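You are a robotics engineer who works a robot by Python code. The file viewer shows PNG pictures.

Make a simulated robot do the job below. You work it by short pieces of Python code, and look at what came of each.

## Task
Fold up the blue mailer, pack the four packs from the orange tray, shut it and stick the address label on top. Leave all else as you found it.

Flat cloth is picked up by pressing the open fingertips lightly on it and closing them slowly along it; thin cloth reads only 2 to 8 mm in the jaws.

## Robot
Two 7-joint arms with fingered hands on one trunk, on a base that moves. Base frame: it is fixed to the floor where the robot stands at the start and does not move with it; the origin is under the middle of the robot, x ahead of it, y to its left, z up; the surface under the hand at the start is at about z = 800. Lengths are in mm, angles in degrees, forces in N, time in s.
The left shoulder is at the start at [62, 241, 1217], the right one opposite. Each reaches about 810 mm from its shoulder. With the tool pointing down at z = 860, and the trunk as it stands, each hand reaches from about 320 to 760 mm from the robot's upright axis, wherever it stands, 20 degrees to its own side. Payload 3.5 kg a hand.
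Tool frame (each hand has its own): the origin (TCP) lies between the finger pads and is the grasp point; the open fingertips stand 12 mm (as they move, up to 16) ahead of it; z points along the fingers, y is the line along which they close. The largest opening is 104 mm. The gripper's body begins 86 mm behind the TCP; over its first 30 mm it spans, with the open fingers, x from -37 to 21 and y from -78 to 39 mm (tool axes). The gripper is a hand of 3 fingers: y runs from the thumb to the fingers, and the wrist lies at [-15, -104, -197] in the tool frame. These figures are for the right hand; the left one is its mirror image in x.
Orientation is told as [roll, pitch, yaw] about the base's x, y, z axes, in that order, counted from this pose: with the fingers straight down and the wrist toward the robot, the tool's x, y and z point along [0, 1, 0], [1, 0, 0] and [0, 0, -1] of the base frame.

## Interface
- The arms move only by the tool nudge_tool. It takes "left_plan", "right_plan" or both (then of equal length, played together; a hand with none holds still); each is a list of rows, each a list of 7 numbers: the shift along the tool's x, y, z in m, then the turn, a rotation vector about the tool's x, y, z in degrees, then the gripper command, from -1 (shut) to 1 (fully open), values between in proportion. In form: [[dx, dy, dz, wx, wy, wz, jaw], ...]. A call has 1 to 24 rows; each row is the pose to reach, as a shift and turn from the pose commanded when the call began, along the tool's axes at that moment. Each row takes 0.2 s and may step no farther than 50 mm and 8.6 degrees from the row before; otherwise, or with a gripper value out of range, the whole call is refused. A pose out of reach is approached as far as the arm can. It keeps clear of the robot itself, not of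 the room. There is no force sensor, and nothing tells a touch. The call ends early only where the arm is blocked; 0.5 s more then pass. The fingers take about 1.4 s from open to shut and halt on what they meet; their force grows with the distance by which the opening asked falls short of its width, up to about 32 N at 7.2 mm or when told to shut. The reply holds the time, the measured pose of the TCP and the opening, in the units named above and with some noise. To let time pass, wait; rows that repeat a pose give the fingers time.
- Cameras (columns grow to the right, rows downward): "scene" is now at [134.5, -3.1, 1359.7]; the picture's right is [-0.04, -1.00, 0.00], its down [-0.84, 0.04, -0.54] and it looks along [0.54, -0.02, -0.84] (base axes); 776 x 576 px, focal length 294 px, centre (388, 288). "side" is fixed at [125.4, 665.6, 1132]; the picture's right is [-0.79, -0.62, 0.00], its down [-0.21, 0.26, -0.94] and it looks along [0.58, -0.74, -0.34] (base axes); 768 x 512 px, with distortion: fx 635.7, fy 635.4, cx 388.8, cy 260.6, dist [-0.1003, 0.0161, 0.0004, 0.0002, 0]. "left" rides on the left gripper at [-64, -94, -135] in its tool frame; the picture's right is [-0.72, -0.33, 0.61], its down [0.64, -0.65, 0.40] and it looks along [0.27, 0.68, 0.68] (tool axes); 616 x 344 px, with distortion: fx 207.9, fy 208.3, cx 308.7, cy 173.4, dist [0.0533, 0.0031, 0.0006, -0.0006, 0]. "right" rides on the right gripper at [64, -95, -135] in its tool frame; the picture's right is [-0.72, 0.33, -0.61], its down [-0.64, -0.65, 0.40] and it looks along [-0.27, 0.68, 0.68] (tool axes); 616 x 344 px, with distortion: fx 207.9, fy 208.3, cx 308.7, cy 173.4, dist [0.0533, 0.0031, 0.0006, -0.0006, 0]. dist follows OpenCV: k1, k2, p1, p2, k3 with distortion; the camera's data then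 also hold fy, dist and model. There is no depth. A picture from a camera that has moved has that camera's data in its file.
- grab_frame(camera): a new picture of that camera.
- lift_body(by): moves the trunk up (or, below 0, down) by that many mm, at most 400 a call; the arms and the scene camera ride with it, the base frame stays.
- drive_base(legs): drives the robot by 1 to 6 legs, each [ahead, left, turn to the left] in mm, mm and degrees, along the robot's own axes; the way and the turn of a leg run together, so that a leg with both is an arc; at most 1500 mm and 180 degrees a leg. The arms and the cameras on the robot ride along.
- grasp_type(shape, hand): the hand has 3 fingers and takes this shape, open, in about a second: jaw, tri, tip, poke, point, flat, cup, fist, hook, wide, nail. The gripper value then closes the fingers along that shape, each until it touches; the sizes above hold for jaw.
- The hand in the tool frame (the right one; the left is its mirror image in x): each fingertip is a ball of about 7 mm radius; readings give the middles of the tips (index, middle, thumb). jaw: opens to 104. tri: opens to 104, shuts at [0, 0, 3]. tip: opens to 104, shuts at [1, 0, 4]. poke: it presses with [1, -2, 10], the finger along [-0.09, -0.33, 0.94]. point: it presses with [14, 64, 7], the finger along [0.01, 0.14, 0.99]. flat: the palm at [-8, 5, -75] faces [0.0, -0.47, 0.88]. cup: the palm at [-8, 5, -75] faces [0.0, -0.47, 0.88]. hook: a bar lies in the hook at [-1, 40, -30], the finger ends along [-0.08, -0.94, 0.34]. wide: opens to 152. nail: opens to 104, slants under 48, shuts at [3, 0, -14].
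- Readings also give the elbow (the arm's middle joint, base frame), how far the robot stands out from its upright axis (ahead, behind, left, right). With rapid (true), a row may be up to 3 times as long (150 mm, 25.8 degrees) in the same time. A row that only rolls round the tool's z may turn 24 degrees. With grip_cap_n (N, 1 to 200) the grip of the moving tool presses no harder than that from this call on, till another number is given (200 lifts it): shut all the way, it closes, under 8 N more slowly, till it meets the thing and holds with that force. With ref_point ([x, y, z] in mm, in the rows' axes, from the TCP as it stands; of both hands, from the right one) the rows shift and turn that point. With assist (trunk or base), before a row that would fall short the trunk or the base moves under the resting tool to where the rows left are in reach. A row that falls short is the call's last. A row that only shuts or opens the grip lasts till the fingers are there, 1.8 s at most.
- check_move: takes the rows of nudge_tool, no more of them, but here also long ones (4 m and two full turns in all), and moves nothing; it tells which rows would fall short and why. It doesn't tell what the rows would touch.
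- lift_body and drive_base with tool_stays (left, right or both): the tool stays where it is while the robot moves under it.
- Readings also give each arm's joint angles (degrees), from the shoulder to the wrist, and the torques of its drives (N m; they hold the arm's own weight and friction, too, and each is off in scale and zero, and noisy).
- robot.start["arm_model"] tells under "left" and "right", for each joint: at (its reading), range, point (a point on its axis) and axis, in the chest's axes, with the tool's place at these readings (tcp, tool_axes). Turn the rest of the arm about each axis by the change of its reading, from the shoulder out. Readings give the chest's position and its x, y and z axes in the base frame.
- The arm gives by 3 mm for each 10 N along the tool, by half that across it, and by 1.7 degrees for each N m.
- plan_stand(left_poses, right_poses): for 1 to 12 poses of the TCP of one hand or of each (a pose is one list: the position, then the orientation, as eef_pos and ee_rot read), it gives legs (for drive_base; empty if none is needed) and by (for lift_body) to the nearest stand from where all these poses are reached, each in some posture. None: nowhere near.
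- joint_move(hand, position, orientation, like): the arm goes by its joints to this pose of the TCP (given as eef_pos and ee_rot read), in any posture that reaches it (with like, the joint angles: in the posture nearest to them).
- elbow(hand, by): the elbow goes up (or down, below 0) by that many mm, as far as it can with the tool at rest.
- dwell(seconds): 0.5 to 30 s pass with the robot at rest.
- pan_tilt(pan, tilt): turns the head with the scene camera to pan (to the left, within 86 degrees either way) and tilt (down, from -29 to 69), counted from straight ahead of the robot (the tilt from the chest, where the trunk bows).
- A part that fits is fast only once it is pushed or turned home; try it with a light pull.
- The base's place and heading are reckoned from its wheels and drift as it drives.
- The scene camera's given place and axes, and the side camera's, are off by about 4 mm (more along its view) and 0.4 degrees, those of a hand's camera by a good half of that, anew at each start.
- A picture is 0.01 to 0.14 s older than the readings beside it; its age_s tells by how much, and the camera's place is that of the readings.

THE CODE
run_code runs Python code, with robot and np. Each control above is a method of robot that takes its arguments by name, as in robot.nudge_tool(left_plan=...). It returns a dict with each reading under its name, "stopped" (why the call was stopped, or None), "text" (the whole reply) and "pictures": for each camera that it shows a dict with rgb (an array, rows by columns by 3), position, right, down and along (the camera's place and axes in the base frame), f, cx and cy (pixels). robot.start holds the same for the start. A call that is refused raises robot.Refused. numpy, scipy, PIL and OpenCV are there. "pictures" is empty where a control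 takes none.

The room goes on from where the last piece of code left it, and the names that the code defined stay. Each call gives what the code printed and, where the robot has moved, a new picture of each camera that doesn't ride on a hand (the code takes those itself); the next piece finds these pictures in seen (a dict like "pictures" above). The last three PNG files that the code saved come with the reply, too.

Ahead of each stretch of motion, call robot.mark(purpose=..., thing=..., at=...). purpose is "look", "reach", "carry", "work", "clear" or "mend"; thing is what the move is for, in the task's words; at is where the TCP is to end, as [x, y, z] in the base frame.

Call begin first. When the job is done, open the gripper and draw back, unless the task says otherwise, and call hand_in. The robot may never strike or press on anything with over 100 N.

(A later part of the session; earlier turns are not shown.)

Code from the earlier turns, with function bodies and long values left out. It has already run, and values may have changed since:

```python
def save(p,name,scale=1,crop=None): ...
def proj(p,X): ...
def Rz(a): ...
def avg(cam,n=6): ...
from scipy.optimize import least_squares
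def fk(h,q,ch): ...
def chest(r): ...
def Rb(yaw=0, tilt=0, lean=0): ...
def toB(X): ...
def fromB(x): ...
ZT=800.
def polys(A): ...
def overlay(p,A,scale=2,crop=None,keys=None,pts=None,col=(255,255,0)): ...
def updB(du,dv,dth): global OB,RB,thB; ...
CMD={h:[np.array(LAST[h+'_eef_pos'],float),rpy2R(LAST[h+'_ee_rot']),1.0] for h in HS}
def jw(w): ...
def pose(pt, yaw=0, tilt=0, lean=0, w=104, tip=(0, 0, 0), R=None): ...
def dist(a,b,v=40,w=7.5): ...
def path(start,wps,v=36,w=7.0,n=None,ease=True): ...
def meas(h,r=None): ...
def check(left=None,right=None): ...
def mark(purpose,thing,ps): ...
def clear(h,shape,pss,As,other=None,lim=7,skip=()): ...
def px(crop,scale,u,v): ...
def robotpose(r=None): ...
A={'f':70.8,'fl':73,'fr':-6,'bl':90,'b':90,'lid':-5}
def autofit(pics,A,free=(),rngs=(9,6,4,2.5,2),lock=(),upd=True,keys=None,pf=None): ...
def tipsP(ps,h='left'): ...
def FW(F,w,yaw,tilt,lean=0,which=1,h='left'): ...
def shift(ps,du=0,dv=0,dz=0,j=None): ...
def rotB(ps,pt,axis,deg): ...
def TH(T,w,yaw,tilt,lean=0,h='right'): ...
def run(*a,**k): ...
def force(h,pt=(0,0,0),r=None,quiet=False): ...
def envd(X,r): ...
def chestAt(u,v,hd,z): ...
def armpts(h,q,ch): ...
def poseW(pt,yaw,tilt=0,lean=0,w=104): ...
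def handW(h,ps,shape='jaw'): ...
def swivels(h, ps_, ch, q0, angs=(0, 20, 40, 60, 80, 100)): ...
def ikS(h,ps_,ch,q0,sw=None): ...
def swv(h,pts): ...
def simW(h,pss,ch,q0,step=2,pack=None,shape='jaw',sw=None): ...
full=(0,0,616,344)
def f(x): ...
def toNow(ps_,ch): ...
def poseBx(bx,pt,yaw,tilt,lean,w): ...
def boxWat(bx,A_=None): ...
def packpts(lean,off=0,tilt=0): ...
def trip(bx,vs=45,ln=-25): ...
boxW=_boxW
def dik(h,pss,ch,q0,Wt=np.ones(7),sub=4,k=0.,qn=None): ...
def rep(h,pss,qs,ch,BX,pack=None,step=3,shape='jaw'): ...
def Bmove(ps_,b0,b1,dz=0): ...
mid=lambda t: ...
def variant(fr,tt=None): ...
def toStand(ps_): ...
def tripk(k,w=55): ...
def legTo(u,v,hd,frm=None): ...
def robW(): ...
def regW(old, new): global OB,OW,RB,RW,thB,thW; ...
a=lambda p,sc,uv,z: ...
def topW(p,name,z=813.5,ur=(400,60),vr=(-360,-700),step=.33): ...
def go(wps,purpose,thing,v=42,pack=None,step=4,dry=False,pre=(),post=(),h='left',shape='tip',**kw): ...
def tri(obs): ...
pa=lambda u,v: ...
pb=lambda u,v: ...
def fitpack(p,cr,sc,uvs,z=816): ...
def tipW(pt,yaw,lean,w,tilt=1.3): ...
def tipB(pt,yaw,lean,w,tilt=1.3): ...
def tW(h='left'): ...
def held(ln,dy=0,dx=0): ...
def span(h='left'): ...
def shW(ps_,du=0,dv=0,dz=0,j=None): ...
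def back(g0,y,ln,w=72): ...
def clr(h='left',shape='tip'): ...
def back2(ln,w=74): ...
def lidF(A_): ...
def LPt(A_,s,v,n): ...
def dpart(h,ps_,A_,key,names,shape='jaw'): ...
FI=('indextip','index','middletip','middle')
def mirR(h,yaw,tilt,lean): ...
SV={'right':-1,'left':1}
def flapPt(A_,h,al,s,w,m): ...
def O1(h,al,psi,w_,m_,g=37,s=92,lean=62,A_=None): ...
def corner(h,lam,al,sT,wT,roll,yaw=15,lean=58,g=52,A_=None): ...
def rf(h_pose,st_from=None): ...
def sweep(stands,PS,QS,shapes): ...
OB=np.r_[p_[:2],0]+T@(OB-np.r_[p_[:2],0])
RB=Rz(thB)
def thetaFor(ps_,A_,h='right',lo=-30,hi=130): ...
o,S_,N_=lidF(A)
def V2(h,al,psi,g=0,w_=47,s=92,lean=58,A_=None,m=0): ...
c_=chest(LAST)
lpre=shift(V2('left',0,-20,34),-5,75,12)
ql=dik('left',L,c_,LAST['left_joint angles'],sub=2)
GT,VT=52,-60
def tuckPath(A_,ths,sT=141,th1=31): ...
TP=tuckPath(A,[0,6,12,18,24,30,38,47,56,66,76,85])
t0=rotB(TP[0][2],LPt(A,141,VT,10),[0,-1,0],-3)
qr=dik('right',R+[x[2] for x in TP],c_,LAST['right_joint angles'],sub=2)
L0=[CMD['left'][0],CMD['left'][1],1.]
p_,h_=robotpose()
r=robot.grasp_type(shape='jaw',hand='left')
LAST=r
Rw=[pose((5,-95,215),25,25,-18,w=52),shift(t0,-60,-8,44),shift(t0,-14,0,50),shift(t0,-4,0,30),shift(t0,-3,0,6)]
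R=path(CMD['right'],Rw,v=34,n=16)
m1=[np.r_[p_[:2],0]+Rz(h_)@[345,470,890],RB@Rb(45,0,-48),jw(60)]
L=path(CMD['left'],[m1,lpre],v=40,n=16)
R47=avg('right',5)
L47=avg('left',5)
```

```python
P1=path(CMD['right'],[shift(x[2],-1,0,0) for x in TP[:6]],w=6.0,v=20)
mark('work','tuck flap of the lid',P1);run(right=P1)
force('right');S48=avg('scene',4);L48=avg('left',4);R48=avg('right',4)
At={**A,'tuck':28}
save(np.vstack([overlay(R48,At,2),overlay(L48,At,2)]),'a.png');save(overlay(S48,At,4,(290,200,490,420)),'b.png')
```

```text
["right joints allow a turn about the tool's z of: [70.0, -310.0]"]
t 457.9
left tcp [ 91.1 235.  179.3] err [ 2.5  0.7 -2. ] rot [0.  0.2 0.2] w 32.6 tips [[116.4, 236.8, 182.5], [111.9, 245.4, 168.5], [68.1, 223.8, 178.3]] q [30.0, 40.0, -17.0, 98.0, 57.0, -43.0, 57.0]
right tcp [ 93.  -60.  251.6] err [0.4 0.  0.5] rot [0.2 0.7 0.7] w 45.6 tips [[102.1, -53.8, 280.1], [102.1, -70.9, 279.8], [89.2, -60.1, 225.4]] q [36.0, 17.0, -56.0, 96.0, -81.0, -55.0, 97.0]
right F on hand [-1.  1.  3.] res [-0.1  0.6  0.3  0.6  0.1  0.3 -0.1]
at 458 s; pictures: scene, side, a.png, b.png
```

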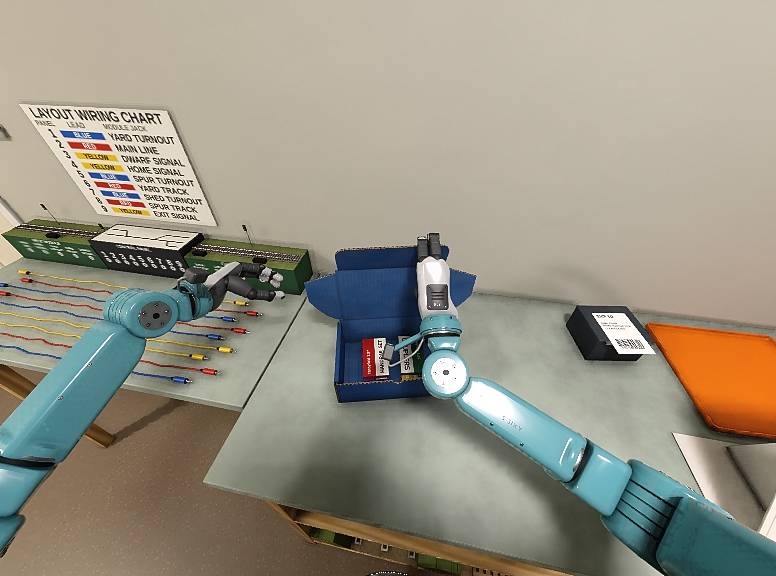

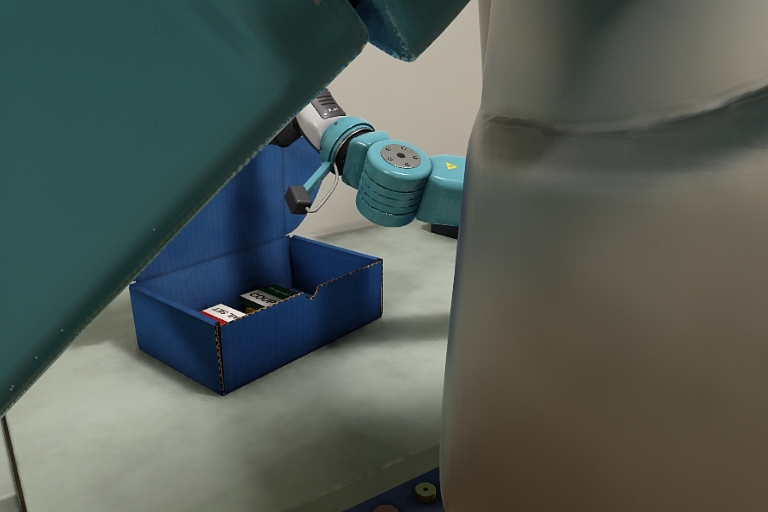

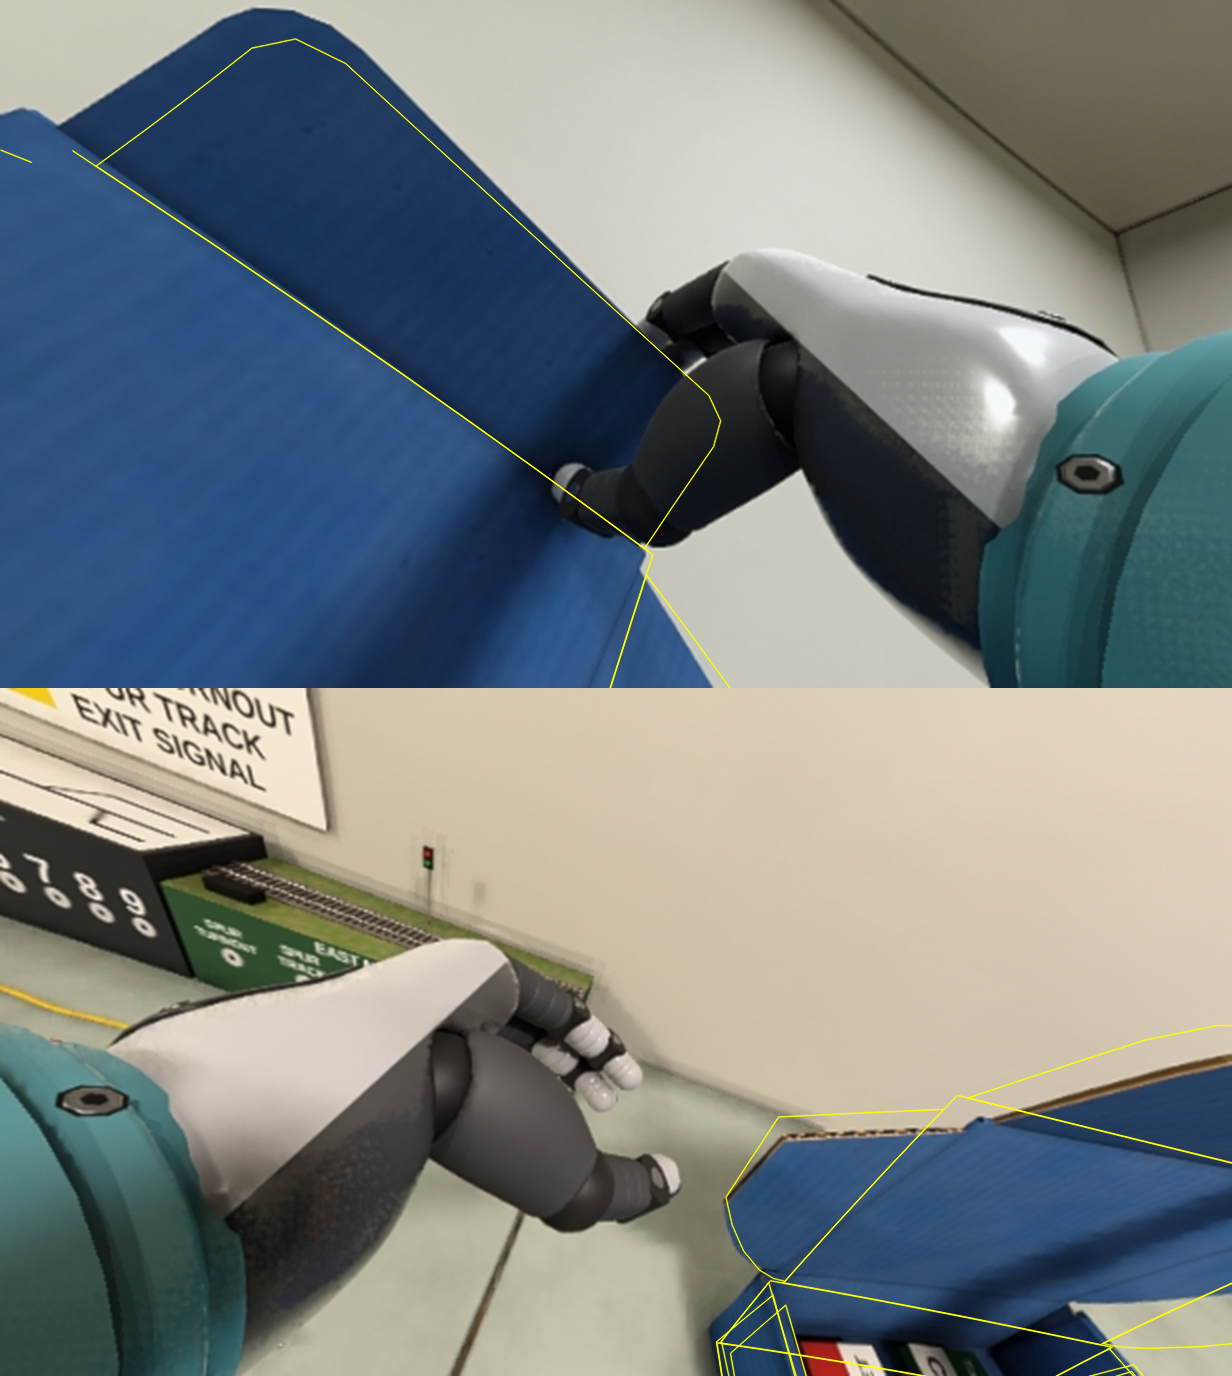

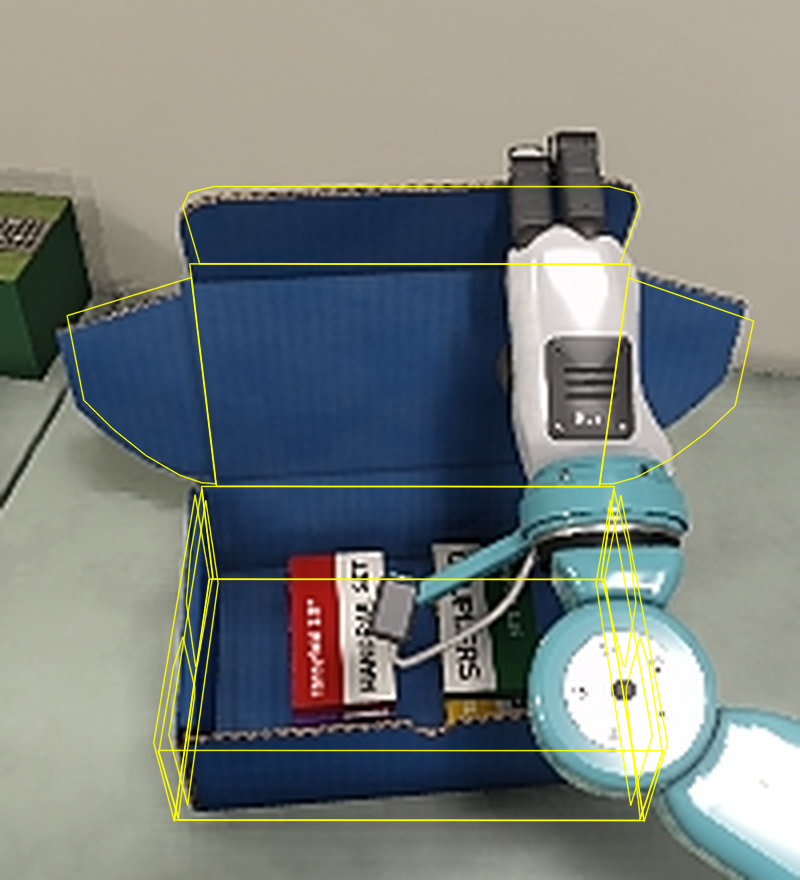

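```python
def fitm(obs,free,A_=None,lock=(),upd=True,prior=.02):
    # obs: (pic,uv,key,index) or (pic,uv,B point over the table)
    A_=A_ or A;x0=np.r_[0,0,0,[A_.get(k,0) for k in free]].astype(float)
    def f(x):
        PL=polys({**A_,**dict(zip(free,x[3:]))});R=RB@Rz(x[2]);O=OB+RB@[x[0],x[1],0];r=[]
        for ob in obs:
            X=PL[ob[2]][ob[3]] if isinstance(ob[2],str) else np.array(ob[2],float)+[0,0,ZT]
            r+=list(proj(ob[0],O+R@X)[0]-np.array(ob[1]))
        return np.r_[r,[(x[i]-x0[i])*(20 if i in lock else prior) for i in range(len(x))]]
    s=least_squares(f,x0,loss='soft_l1',f_scale=1.);res={k:round(float(v),1) for k,v in zip(free,s.x[3:])};print(s.x[:3].round(1),res,'res',s.fun[:2*len(obs)].round(1).tolist())
    if upd: updB(*s.x[:3]);A_.update(res)
    return s.x
cs=(290,200,490,420);sp=lambda u,v:px(cs,4,u,v);hp=lambda u,v:px(full,2,u,v)
obs=[(S48,sp(193,810),'floor',3),(S48,sp(183,738),'f',2),(S48,sp(57,332),'dl',6),(S48,sp(185,280),'lid',2),(S48,sp(749,303),'dr',6),(S48,sp(212,485),'lid',3),(S48,sp(76,408),'dl',5),
     (L48,hp(782,1136-688),'dl',6),(L48,hp(980,1120-688),'lid',2),(L48,hp(1070,1305-688),'lid',0),(L48,hp(726,1198-688),'dl',5),(R48,hp(22,108),'lid',2),(R48,hp(641,546),'lid',1)]
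A['tuck']=22
fitm(obs,('b','lid'))
autofit([S48,R48],A,free=('tuck',),keys=('tuck',),lock=(0,1,2),upd=True,rngs=(8,5,3))
save(np.vstack([overlay(R48,A,2),overlay(L48,A,2)]),'a.png');save(overlay(S48,A,4,cs),'b.png')
```

```text
[13.9 -2.8  4. ] {'b': 83.6, 'lid': 7.1} res [-0.2, -0.1, -1.2, 0.3, -0.1, -0.0, -1.1, -0.6, -1.5, 1.0, 0.1, -1.4, 0.2, 0.2, 0.9, 2.2, -3.1, -2.3, -2.5, 0.1, -0.9, 5.6, 6.5, -0.9, 1.4, 0.9]
B [666.4 222.2   0. ] -1.56
auto [ 0. -0. -0.] {'tuck': 21.4} n 63 med 0.93
B [666.4 222.2   0. ] -1.58
at 458 s; pictures: a.png, b.png
```

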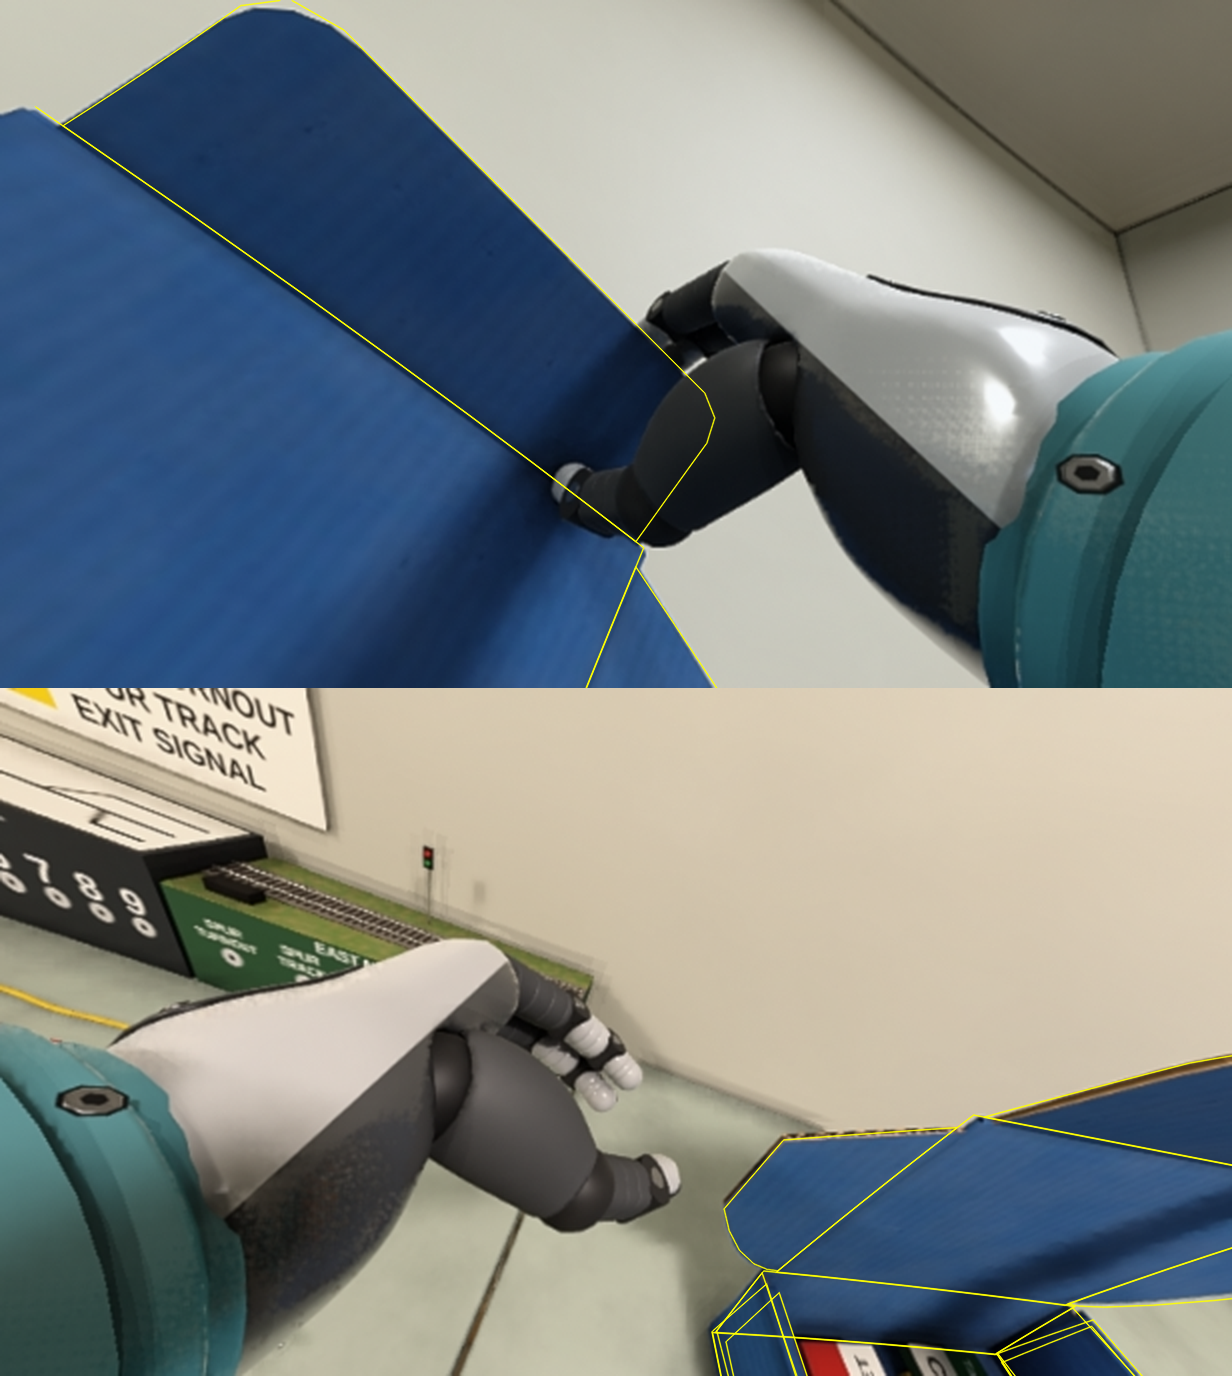

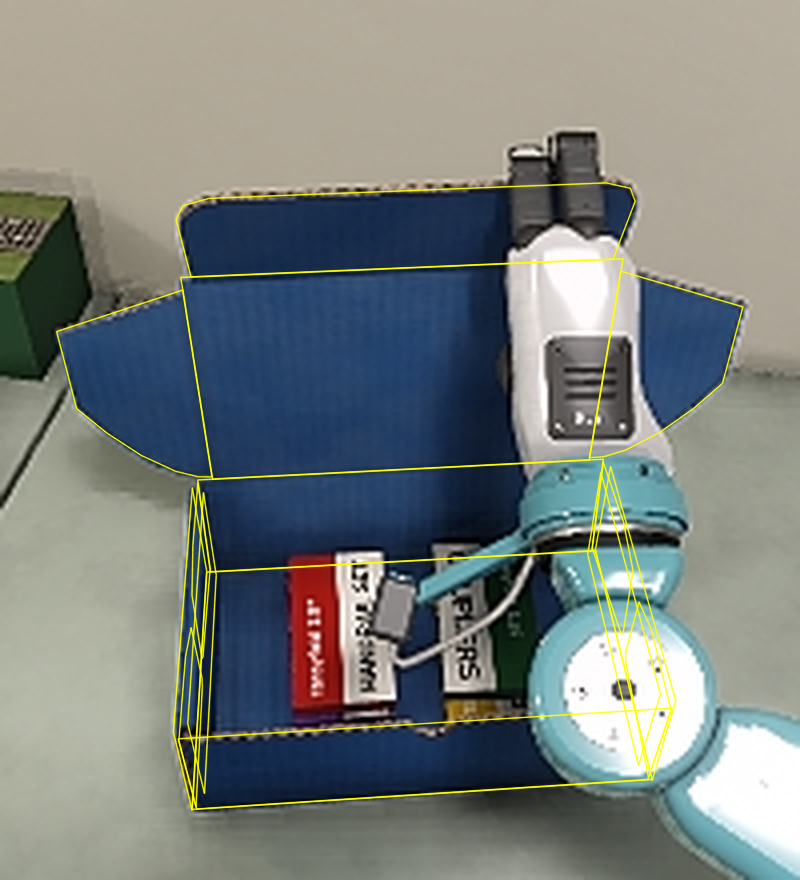

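```python
pm,Rm=meas('right');vC=toB(pm)[1]
tipAt=lambda A_,th,v:LPt(A_,149+68*np.cos(np.radians(th)),v,68*np.sin(np.radians(th)))
th0=A['tuck'];C0=tipAt(A,th0,vC);cT=CMD['right'][1].T@(fromB(C0+[0,0,ZT])-CMD['right'][0]);print('contact in tool',cT.round(1))
P2=[]
for th,tl,yw in [(26,83,-3),(33,89,-2),(41,91,-1),(50,91,0),(59,88,0),(68,83,0),(76,79,0),(82,76,0)]:
    P2.append(pose(tipAt(A,th,vC)+[min(3,(th-21)/5),0,-1.5],yw,tl,0,w=52,tip=cT))
    clear('right','jaw',[P2[-1]],{**A,'tuck':th},lim=12,skip=('tuck',))
print([round(dist(a_,b_,49,8.5),2) for a_,b_ in zip([CMD['right']]+P2,P2)])
rep('right',P2,dik('right',P2,chest(LAST),LAST['right_joint angles'],sub=2),chest(LAST),boxW(),step=2);check(right=P2)
run(right=P2[:4]);force('right')
S49=avg('scene',4);L49=avg('left',4);At={**A,'tuck':50}
save(overlay(L49,At,2),'a.png');save(overlay(S49,At,4,cs),'b.png')
```

```text
contact in tool [ -1.2  32.9 -24.3]
0 lid:thumbtip 2
0 lid:thumbtip 1
0 lid:thumbtip 6
[np.float64(0.48), np.float64(0.72), np.float64(0.26), np.float64(0.22), np.float64(0.35), np.float64(0.59), np.float64(0.47), np.float64(0.35)]
0 [ 158  174 1049] [ 36  17 -58  92 -89 -57 105] e 0 sw 42 arm box 55 hand box -5
2 [ 150  172 1042] [  38   18  -62   85 -101  -63  119] e 0 sw 47 arm box 24 hand box -8
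4 [ 136  168 1024] [ 35  19 -62  89 -99 -62 117] e 0 sw 46 arm box 34 hand box 6
6 [ 123  164 1002] [ 31  21 -60  96 -90 -57 107] e 0 sw 43 arm box 62 hand box 22
7 [120 163 994] [ 29  21 -59  98 -86 -56 104] e 0 sw 42 arm box 69 hand box 26
right 8 ['every row is in reach']
["right joints allow a turn about the tool's z of: [100.0, -280.0]"]
t 459.5
left tcp [ 93.4 231.8 179.3] err [ 2.4  0.5 -2. ] rot [-0.2  0.2  0.4] w 32.6 tips [[118.7, 231.9, 182.5], [114.8, 240.7, 168.5], [69.6, 222.2, 178.3]] q [30.0, 40.0, -17.0, 98.0, 57.0, -43.0, 57.0]
right tcp [ 57.6 -60.6 236.6] err [-0.2  0.7  2.5] rot [0.2 0.  0.6] w 52.9 tips [[60.5, -54.5, 274.1], [61.7, -71.3, 269.0], [60.7, -60.3, 204.5]] q [37.0, 19.0, -62.0, 86.0, -102.0, -63.0, 120.0]
right F on hand [-3. -1.  6.] res [ 0.2  0.6 -0.2  0.2 -0.1  0.2 -0.1]
at 460 s; pictures: scene, side, a.png, b.png
```

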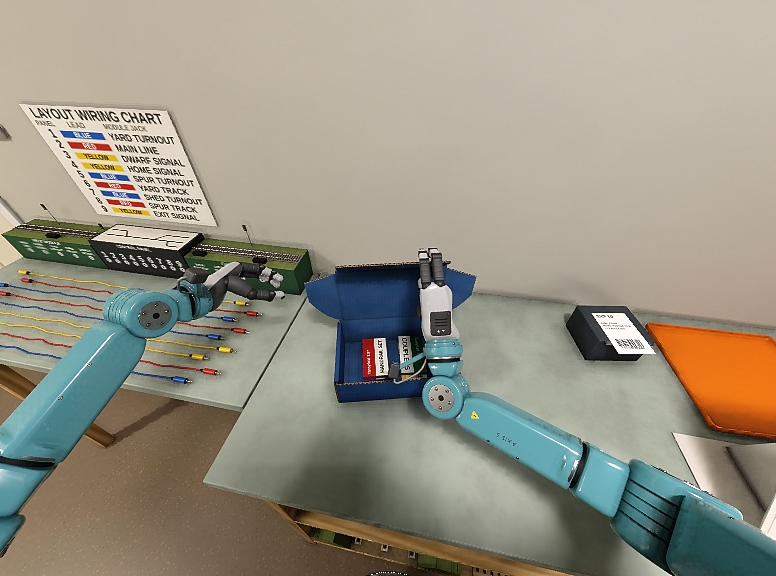

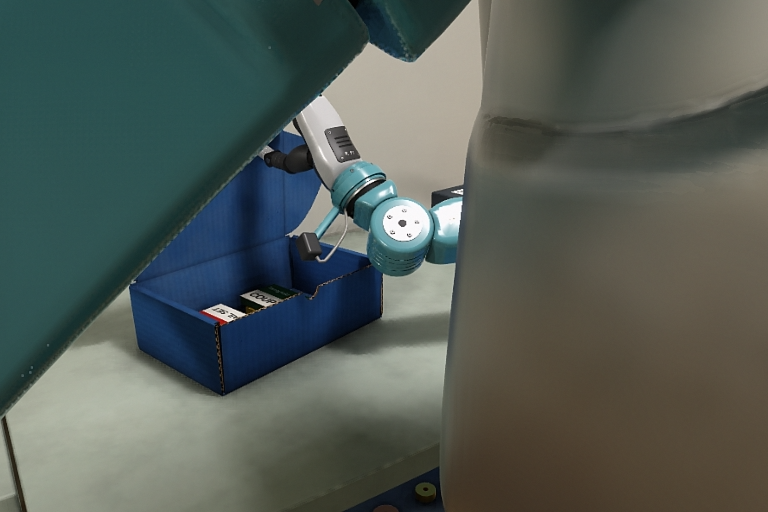

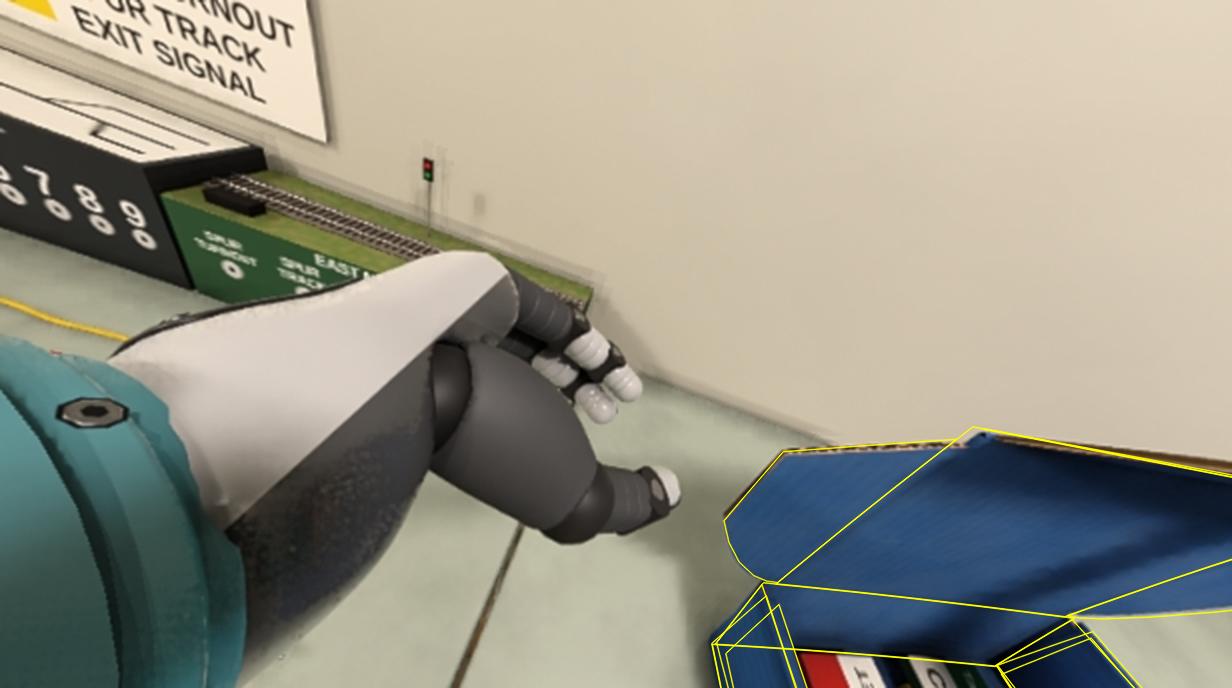

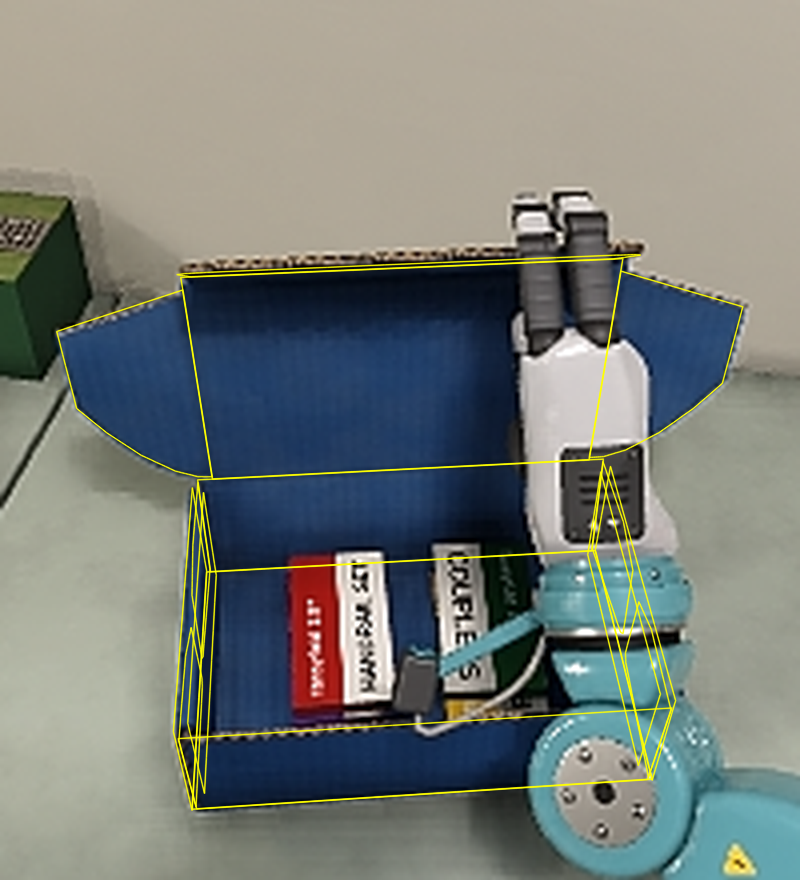

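```python
P3=[pose(tipAt(A,th,vC)+[3,0,-2.5],0,tl,0,w=52,tip=cT) for th,tl in [(58,89),(67,85),(76,81),(85,78),(91,76)]]
clear('right','jaw',P3,{**A,'tuck':85},lim=12,skip=('tuck',))
run(right=P3);force('right')
S50=avg('scene',4);L50=avg('left',4);At={**A,'tuck':86}
save(overlay(L50,At,2),'a.png');save(overlay(S50,At,4,cs),'b.png')
```

```text
["right joints allow a turn about the tool's z of: [80.0, -300.0]"]
t 461.0
left tcp [ 93.6 232.  179.3] err [ 2.6  0.7 -2. ] rot [-0.2  0.2  0.4] w 32.6 tips [[118.9, 232.1, 182.5], [115.0, 241.0, 168.5], [69.8, 222.4, 178.3]] q [30.0, 40.0, -17.0, 98.0, 57.0, -43.0, 57.0]
right tcp [ 34.4 -61.4 184.8] err [ 1.2 -0.   2.1] rot [ 0.1 -0.7  0.5] w 51.7 tips [[47.2, -55.5, 216.3], [45.7, -72.2, 217.2], [29.5, -61.5, 150.7]] q [29.0, 21.0, -60.0, 96.0, -89.0, -57.0, 108.0]
right F on hand [0. 2. 7.] res [ 0.2  1.1 -0.1  0.8  0.2  0.4  0. ]
at 461 s; pictures: scene, side, a.png, b.png
```

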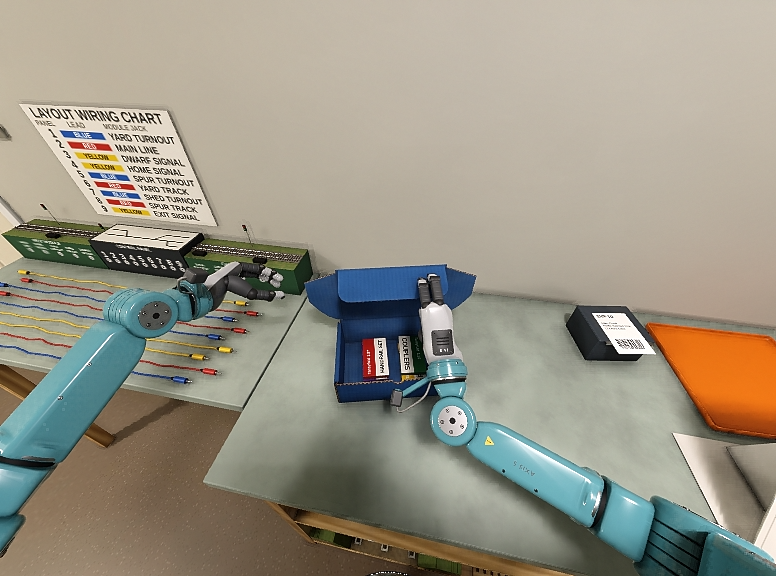

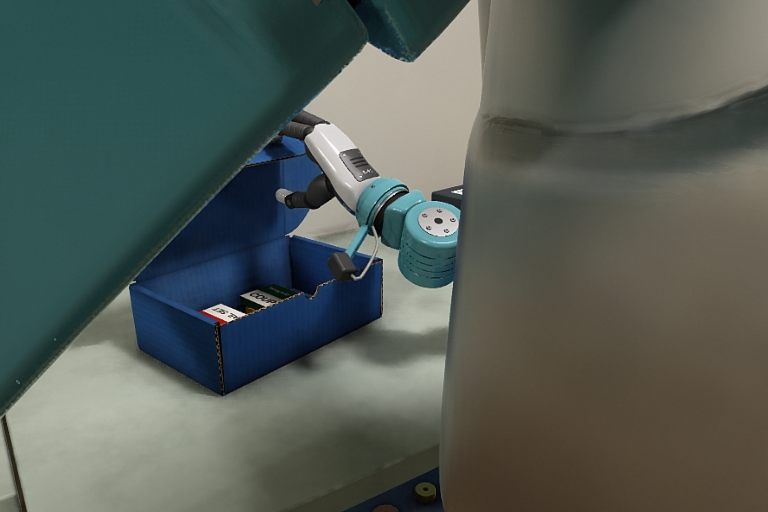

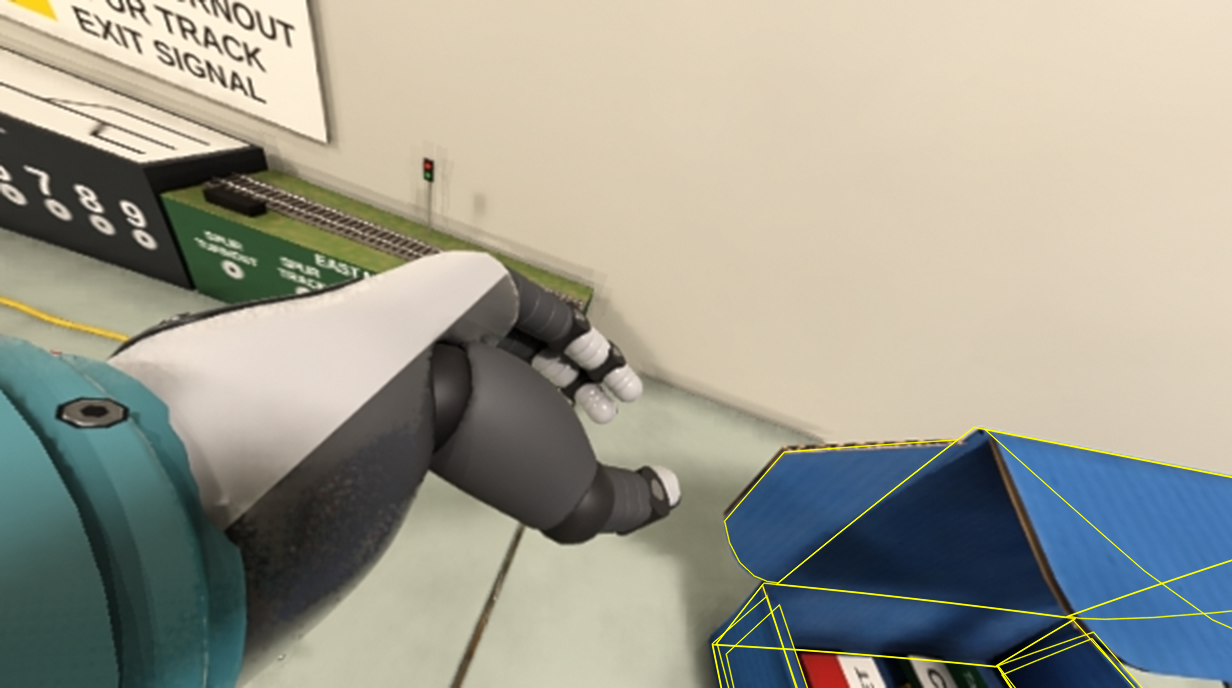

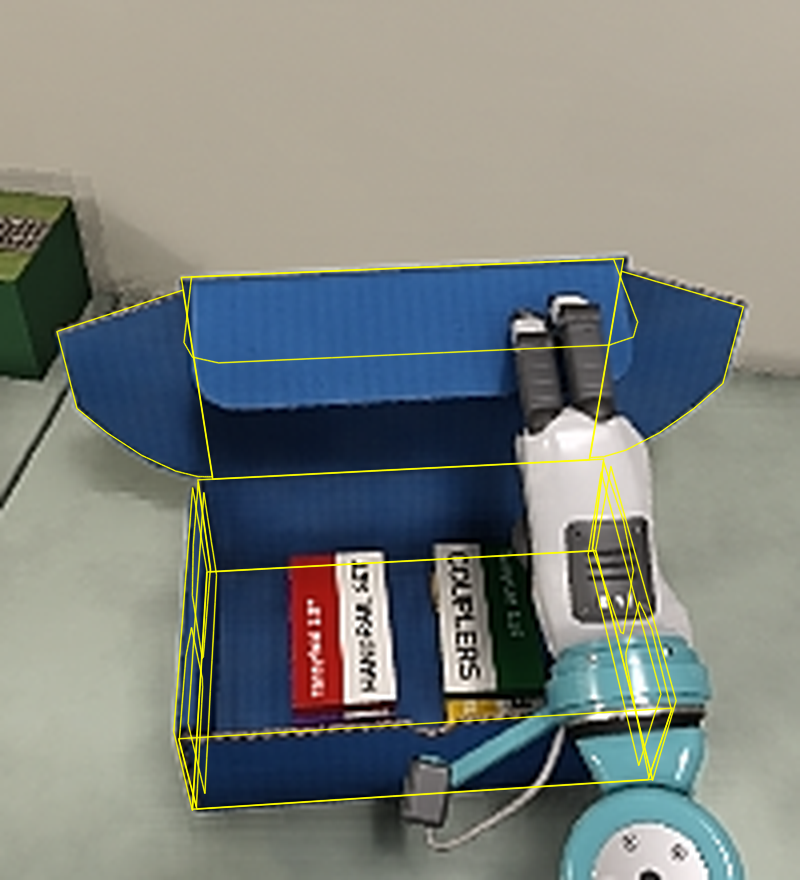

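```python
A['tuck']=60;A['lid']=5.5
c=CMD['right'];rpre=shift(V2('right',3,-20,34),-4,-62,8);lpre=shift(V2('left',0,-20,34),-4,62,8)
Rw=[shift(c,-8,0,24),shift(c,-28,-10,42),pose((12,-150,205),-10,42,28,w=42),pose((55,-222,182),-18,12,50,w=34),rpre]
R=path(c,Rw,v=34,w=7.5);L=path(CMD['left'],[lpre],n=len(R));print(len(R))
clear('right','jaw',R,A,lim=10);rep('right',R,dik('right',R,chest(LAST),LAST['right_joint angles'],sub=2),chest(LAST),boxW(),step=2);check(L,R)
```

```text
15
0 tuck:middle 1
1 tuck:indextip 3
2 tuck:indextip 2
3 tuck:indextip 3
4 tuck:indextip 7
0 [115 161 999] [ 29  22 -59 100 -86 -56 103] e 0 sw 41 arm box 75 hand box 1
2 [ 100  134 1024] [ 26  28 -55 114 -73 -54  94] e 0 sw 43 arm board 119 hand box 2
4 [ 111  107 1017] [ 27  37 -50 122 -49 -49  90] e 0 sw 51 arm board 97 hand box 7
6 [ 123   79 1007] [ 31  48 -48 123 -25 -44  91] e 0 sw 62 arm board 88 hand box 32
8 [142  50 998] [ 35  56 -47 119  -5 -35  96] e 0 sw 71 arm board 85 hand box 32
10 [171  22 988] [ 45  61 -54 109  17 -23  95] e 0 sw 78 arm board 68 hand box 32
12 [195  18 981] [ 62  61 -72  98  46 -14  86] e 0 sw 87 arm board 53 hand box 40
14 [212  24 978] [ 79  59 -93  89  78  -6  72] e 0 sw 98 arm board 55 hand box 34
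left 15 ['every row is in reach']
right 15 ['every row is in reach']
at 461 s; pictures: scene, side
```

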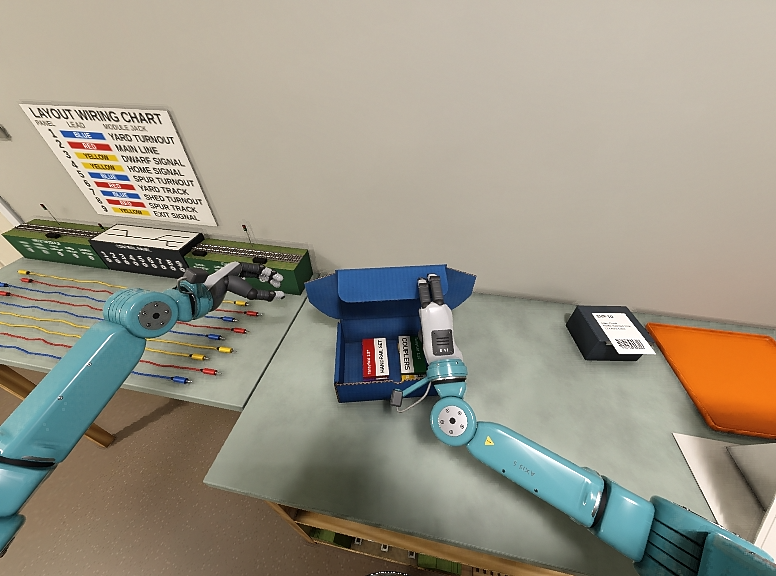

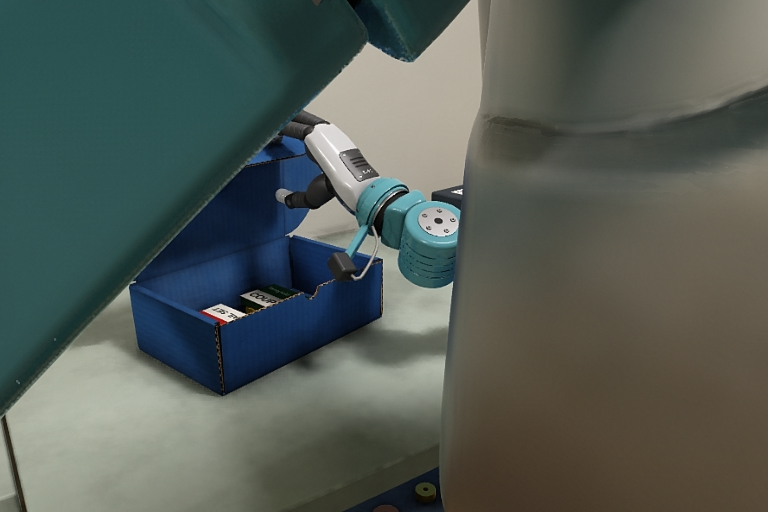

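```python
def foldPath(h,A_=None,g=0):
    return [V2(h,al,ps,g,A_=A_) for al,ps in [(4,-21),(10,-25),(18,-31),(27,-37),(36,-43),(45,-49),(54,-54),(63,-59),(72,-64),(81,-68),(89,-71)]]
def seq(h):
    sv=SV[h];pre=rpre if h=='right' else lpre
    P=path(pre,[V2(h,2,-20,34)],v=30)+foldPath(h)
    c0=corner(h,89,60,105,52,0)[0]
    P+=path(P[-1],[shift(V2(h,55,-50,45),-25,sv*45,0),shift(c0,-5,sv*55,0),c0],v=36)
    P+=[corner(h,lam,95,sT,wT,roll)[0] for lam,sT,wT,roll in [(89,105,52,0),(75,107,50,8),(65,108,47,12),(55,110,44,16),(44,112,39,21),(33,114,34,25)]]
    return P
c_=chest(LAST);qn=np.array(LAST['right_joint angles'])
for sw0 in (None,25,12):
    q0=qn if sw0 is None else ikS('right',CMD['right'],c_,qn,sw0)[0]
    P=R+seq('right');qs=dik('right',P,c_,q0,sub=2);print('sw0',sw0,'elbow z',fk('right',q0,c_)[2][3][2].round());rep('right',P[14:],qs[14:],c_,boxW(),step=6)
P=seq('left');rep('left',P,dik('left',P,c_,LAST['left_joint angles'],sub=2),c_,boxW(),step=6)
```

```text
sw0 None elbow z 958.0
0 [212  24 978] [ 79  59 -93  89  78  -6  72] e 0 sw 98 arm board 55 hand box 34
6 [191  84 970] [ 55  50 -63  98  33 -26 104] e 0 sw 75 arm board 65 hand box -7
12 [149  98 971] [ 38  31 -51 115 -13 -77 133] e 0 sw 49 arm board 98 hand box 23
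18 [144  47 970] [ 33  44 -47 121  -5 -67 133] e 0 sw 59 arm board 82 hand box 36
24 [171  43 977] [  87   60 -106   95  149   -2    2] e 4 sw 104 arm board 65 hand box 9
30 [183 104 982] [ 79  38 -88  57 152 -46 -16] e 0 sw 91 arm board 90 hand box 12
36 [102 107 925] [ 50  48 -66  85 154 -26 -52] e 0 sw 80 arm board 58 hand box 21
sw0 25 elbow z 933.0
0 [212  24 978] [ 56  56 -60  89  78 -20  59] e 0 sw 79 arm board 46 hand box 34
6 [191  84 970] [ 46  46 -49  98  38 -31  91] e 0 sw 66 arm board 68 hand box -7
12 [149  98 971] [ 29  24 -39 115 -16 -74 122] e 0 sw 36 arm board 126 hand box 23
18 [144  47 970] [ 24  36 -34 121  -6 -66 120] e 0 sw 46 arm board 99 hand box 36
24 [171  43 977] [ 60  59 -69  94  92 -17  47] e 0 sw 85 arm board 50 hand box 9
30 [183 104 982] [ 66  35 -57  57 122 -54  -5] e 0 sw 66 arm board 86 hand box 12
36 [102 107 925] [ 37  42 -44  85 125 -33 -33] e 0 sw 63 arm board 68 hand box 21
sw0 12 elbow z 923.0
0 [212  24 978] [ 44  50 -41  89  74 -30  53] e 0 sw 65 arm board 51 hand box 34
6 [191  84 970] [ 39  41 -37  98  41 -36  79] e 0 sw 55 arm board 76 hand box -7
12 [149  98 971] [ 23  15 -30 115 -19 -71 111] e 0 sw 24 arm box 143 hand box 23
18 [144  47 970] [ 18  27 -24 121  -6 -64 108] e 0 sw 33 arm board 126 hand box 36
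24 [171  43 977] [ 46  54 -47  94  84 -28  46] e 0 sw 71 arm board 52 hand box 9
30 [183 104 982] [ 61  31 -45  57 111 -59  -2] e 0 sw 55 arm board 94 hand box 12
36 [102 107 925] [ 32  37 -33  85 114 -39 -28] e 0 sw 53 arm disp 74 hand box 21
0 [ 81 436 977] [ 26  36 -17 104  43 -45  68] e 0 sw 42 arm box 189 hand box 27
6 [ 87 381 970] [ 22  20 -17 112  12 -55  83] e 0 sw 26 arm box 156 hand box -8
12 [ 67 342 971] [ 14  -8 -25 114 -45 -72 106] e 0 sw -5 arm box 141 hand box 30
18 [ 32 392 971] [  9  11 -15 126 -11 -65  92] e 0 sw 13 arm box 183 hand box 39
24 [ 62 409 979] [ 30  43 -23 101  68 -42  49] e 0 sw 51 arm box 193 hand box 5
30 [ 96 332 982] [ 46  31 -32  82  87 -52  22] e 0 sw 45 arm box 116 hand box -1
35 [ 35 314 925] [ 22  33 -26  97  91 -32  -9] e 0 sw 45 arm box 160 hand box 22
at 461 s; pictures: none, as the robot has not moved
```

```python
mark('reach','dust flaps of the lid',R)
r=robot.elbow(hand='right',by=-28);LAST=r;print(r['stopped'],r['right_joint angles'],r['right_elbow'])
run(L,R);clr('right','jaw');clr('left','jaw')
S51=avg('scene',6);R51=avg('right',5);L51=avg('left',5)
autofit([S51],A,free=('lid','tuck'),keys=('lid','dl','dr','floor','tuck'),upd=False)
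save(np.vstack([overlay(R51,A,2),overlay(L51,A,2)]),'a.png');save(overlay(S51,A,4,cs),'b.png')
```

```text
None [19.9, 14.5, -46.2, 96.0, -99.6, -44.6, 108.5] [267.0, -24.8, 934.5]
["left joints allow a turn about the tool's z of: [20.0, -160.0]", "right joints allow a turn about the tool's z of: [120.0, 0.0]"]
t 465.6
left tcp [ 82.8 222.3 176.3] err [ 2.   1.  -1.6] rot [-0.1  0.2  0.3] w 32.6 tips [[108.0, 224.1, 179.5], [103.5, 232.7, 165.5], [59.7, 211.1, 175.3]] q [26.0, 37.0, -16.0, 104.0, 46.0, -45.0, 66.0]
right tcp [  80.1 -221.2  178.6] err [1.8 0.1 0.7] rot [ 0.2 -0.1  0.3] w 33.4 tips [[105.2, -223.1, 181.8], [101.4, -231.8, 167.4], [57.4, -210.1, 177.1]] q [58.0, 56.0, -62.0, 89.0, 79.0, -19.0, 58.0]
0 [214  25 979] [ 58  56 -62  89  79 -19  58] e 2 sw 80 arm board 45 hand box 34
0 [ 79 448 976] [ 26  37 -16 104  46 -45  66] e 2 sw 43 arm box 194 hand box 35
auto [ 0.3 -0.1  0.5] {'lid': 5.6, 'tuck': 53.8} n 141 med 0.25
at 466 s; pictures: scene, side, a.png, b.png
```

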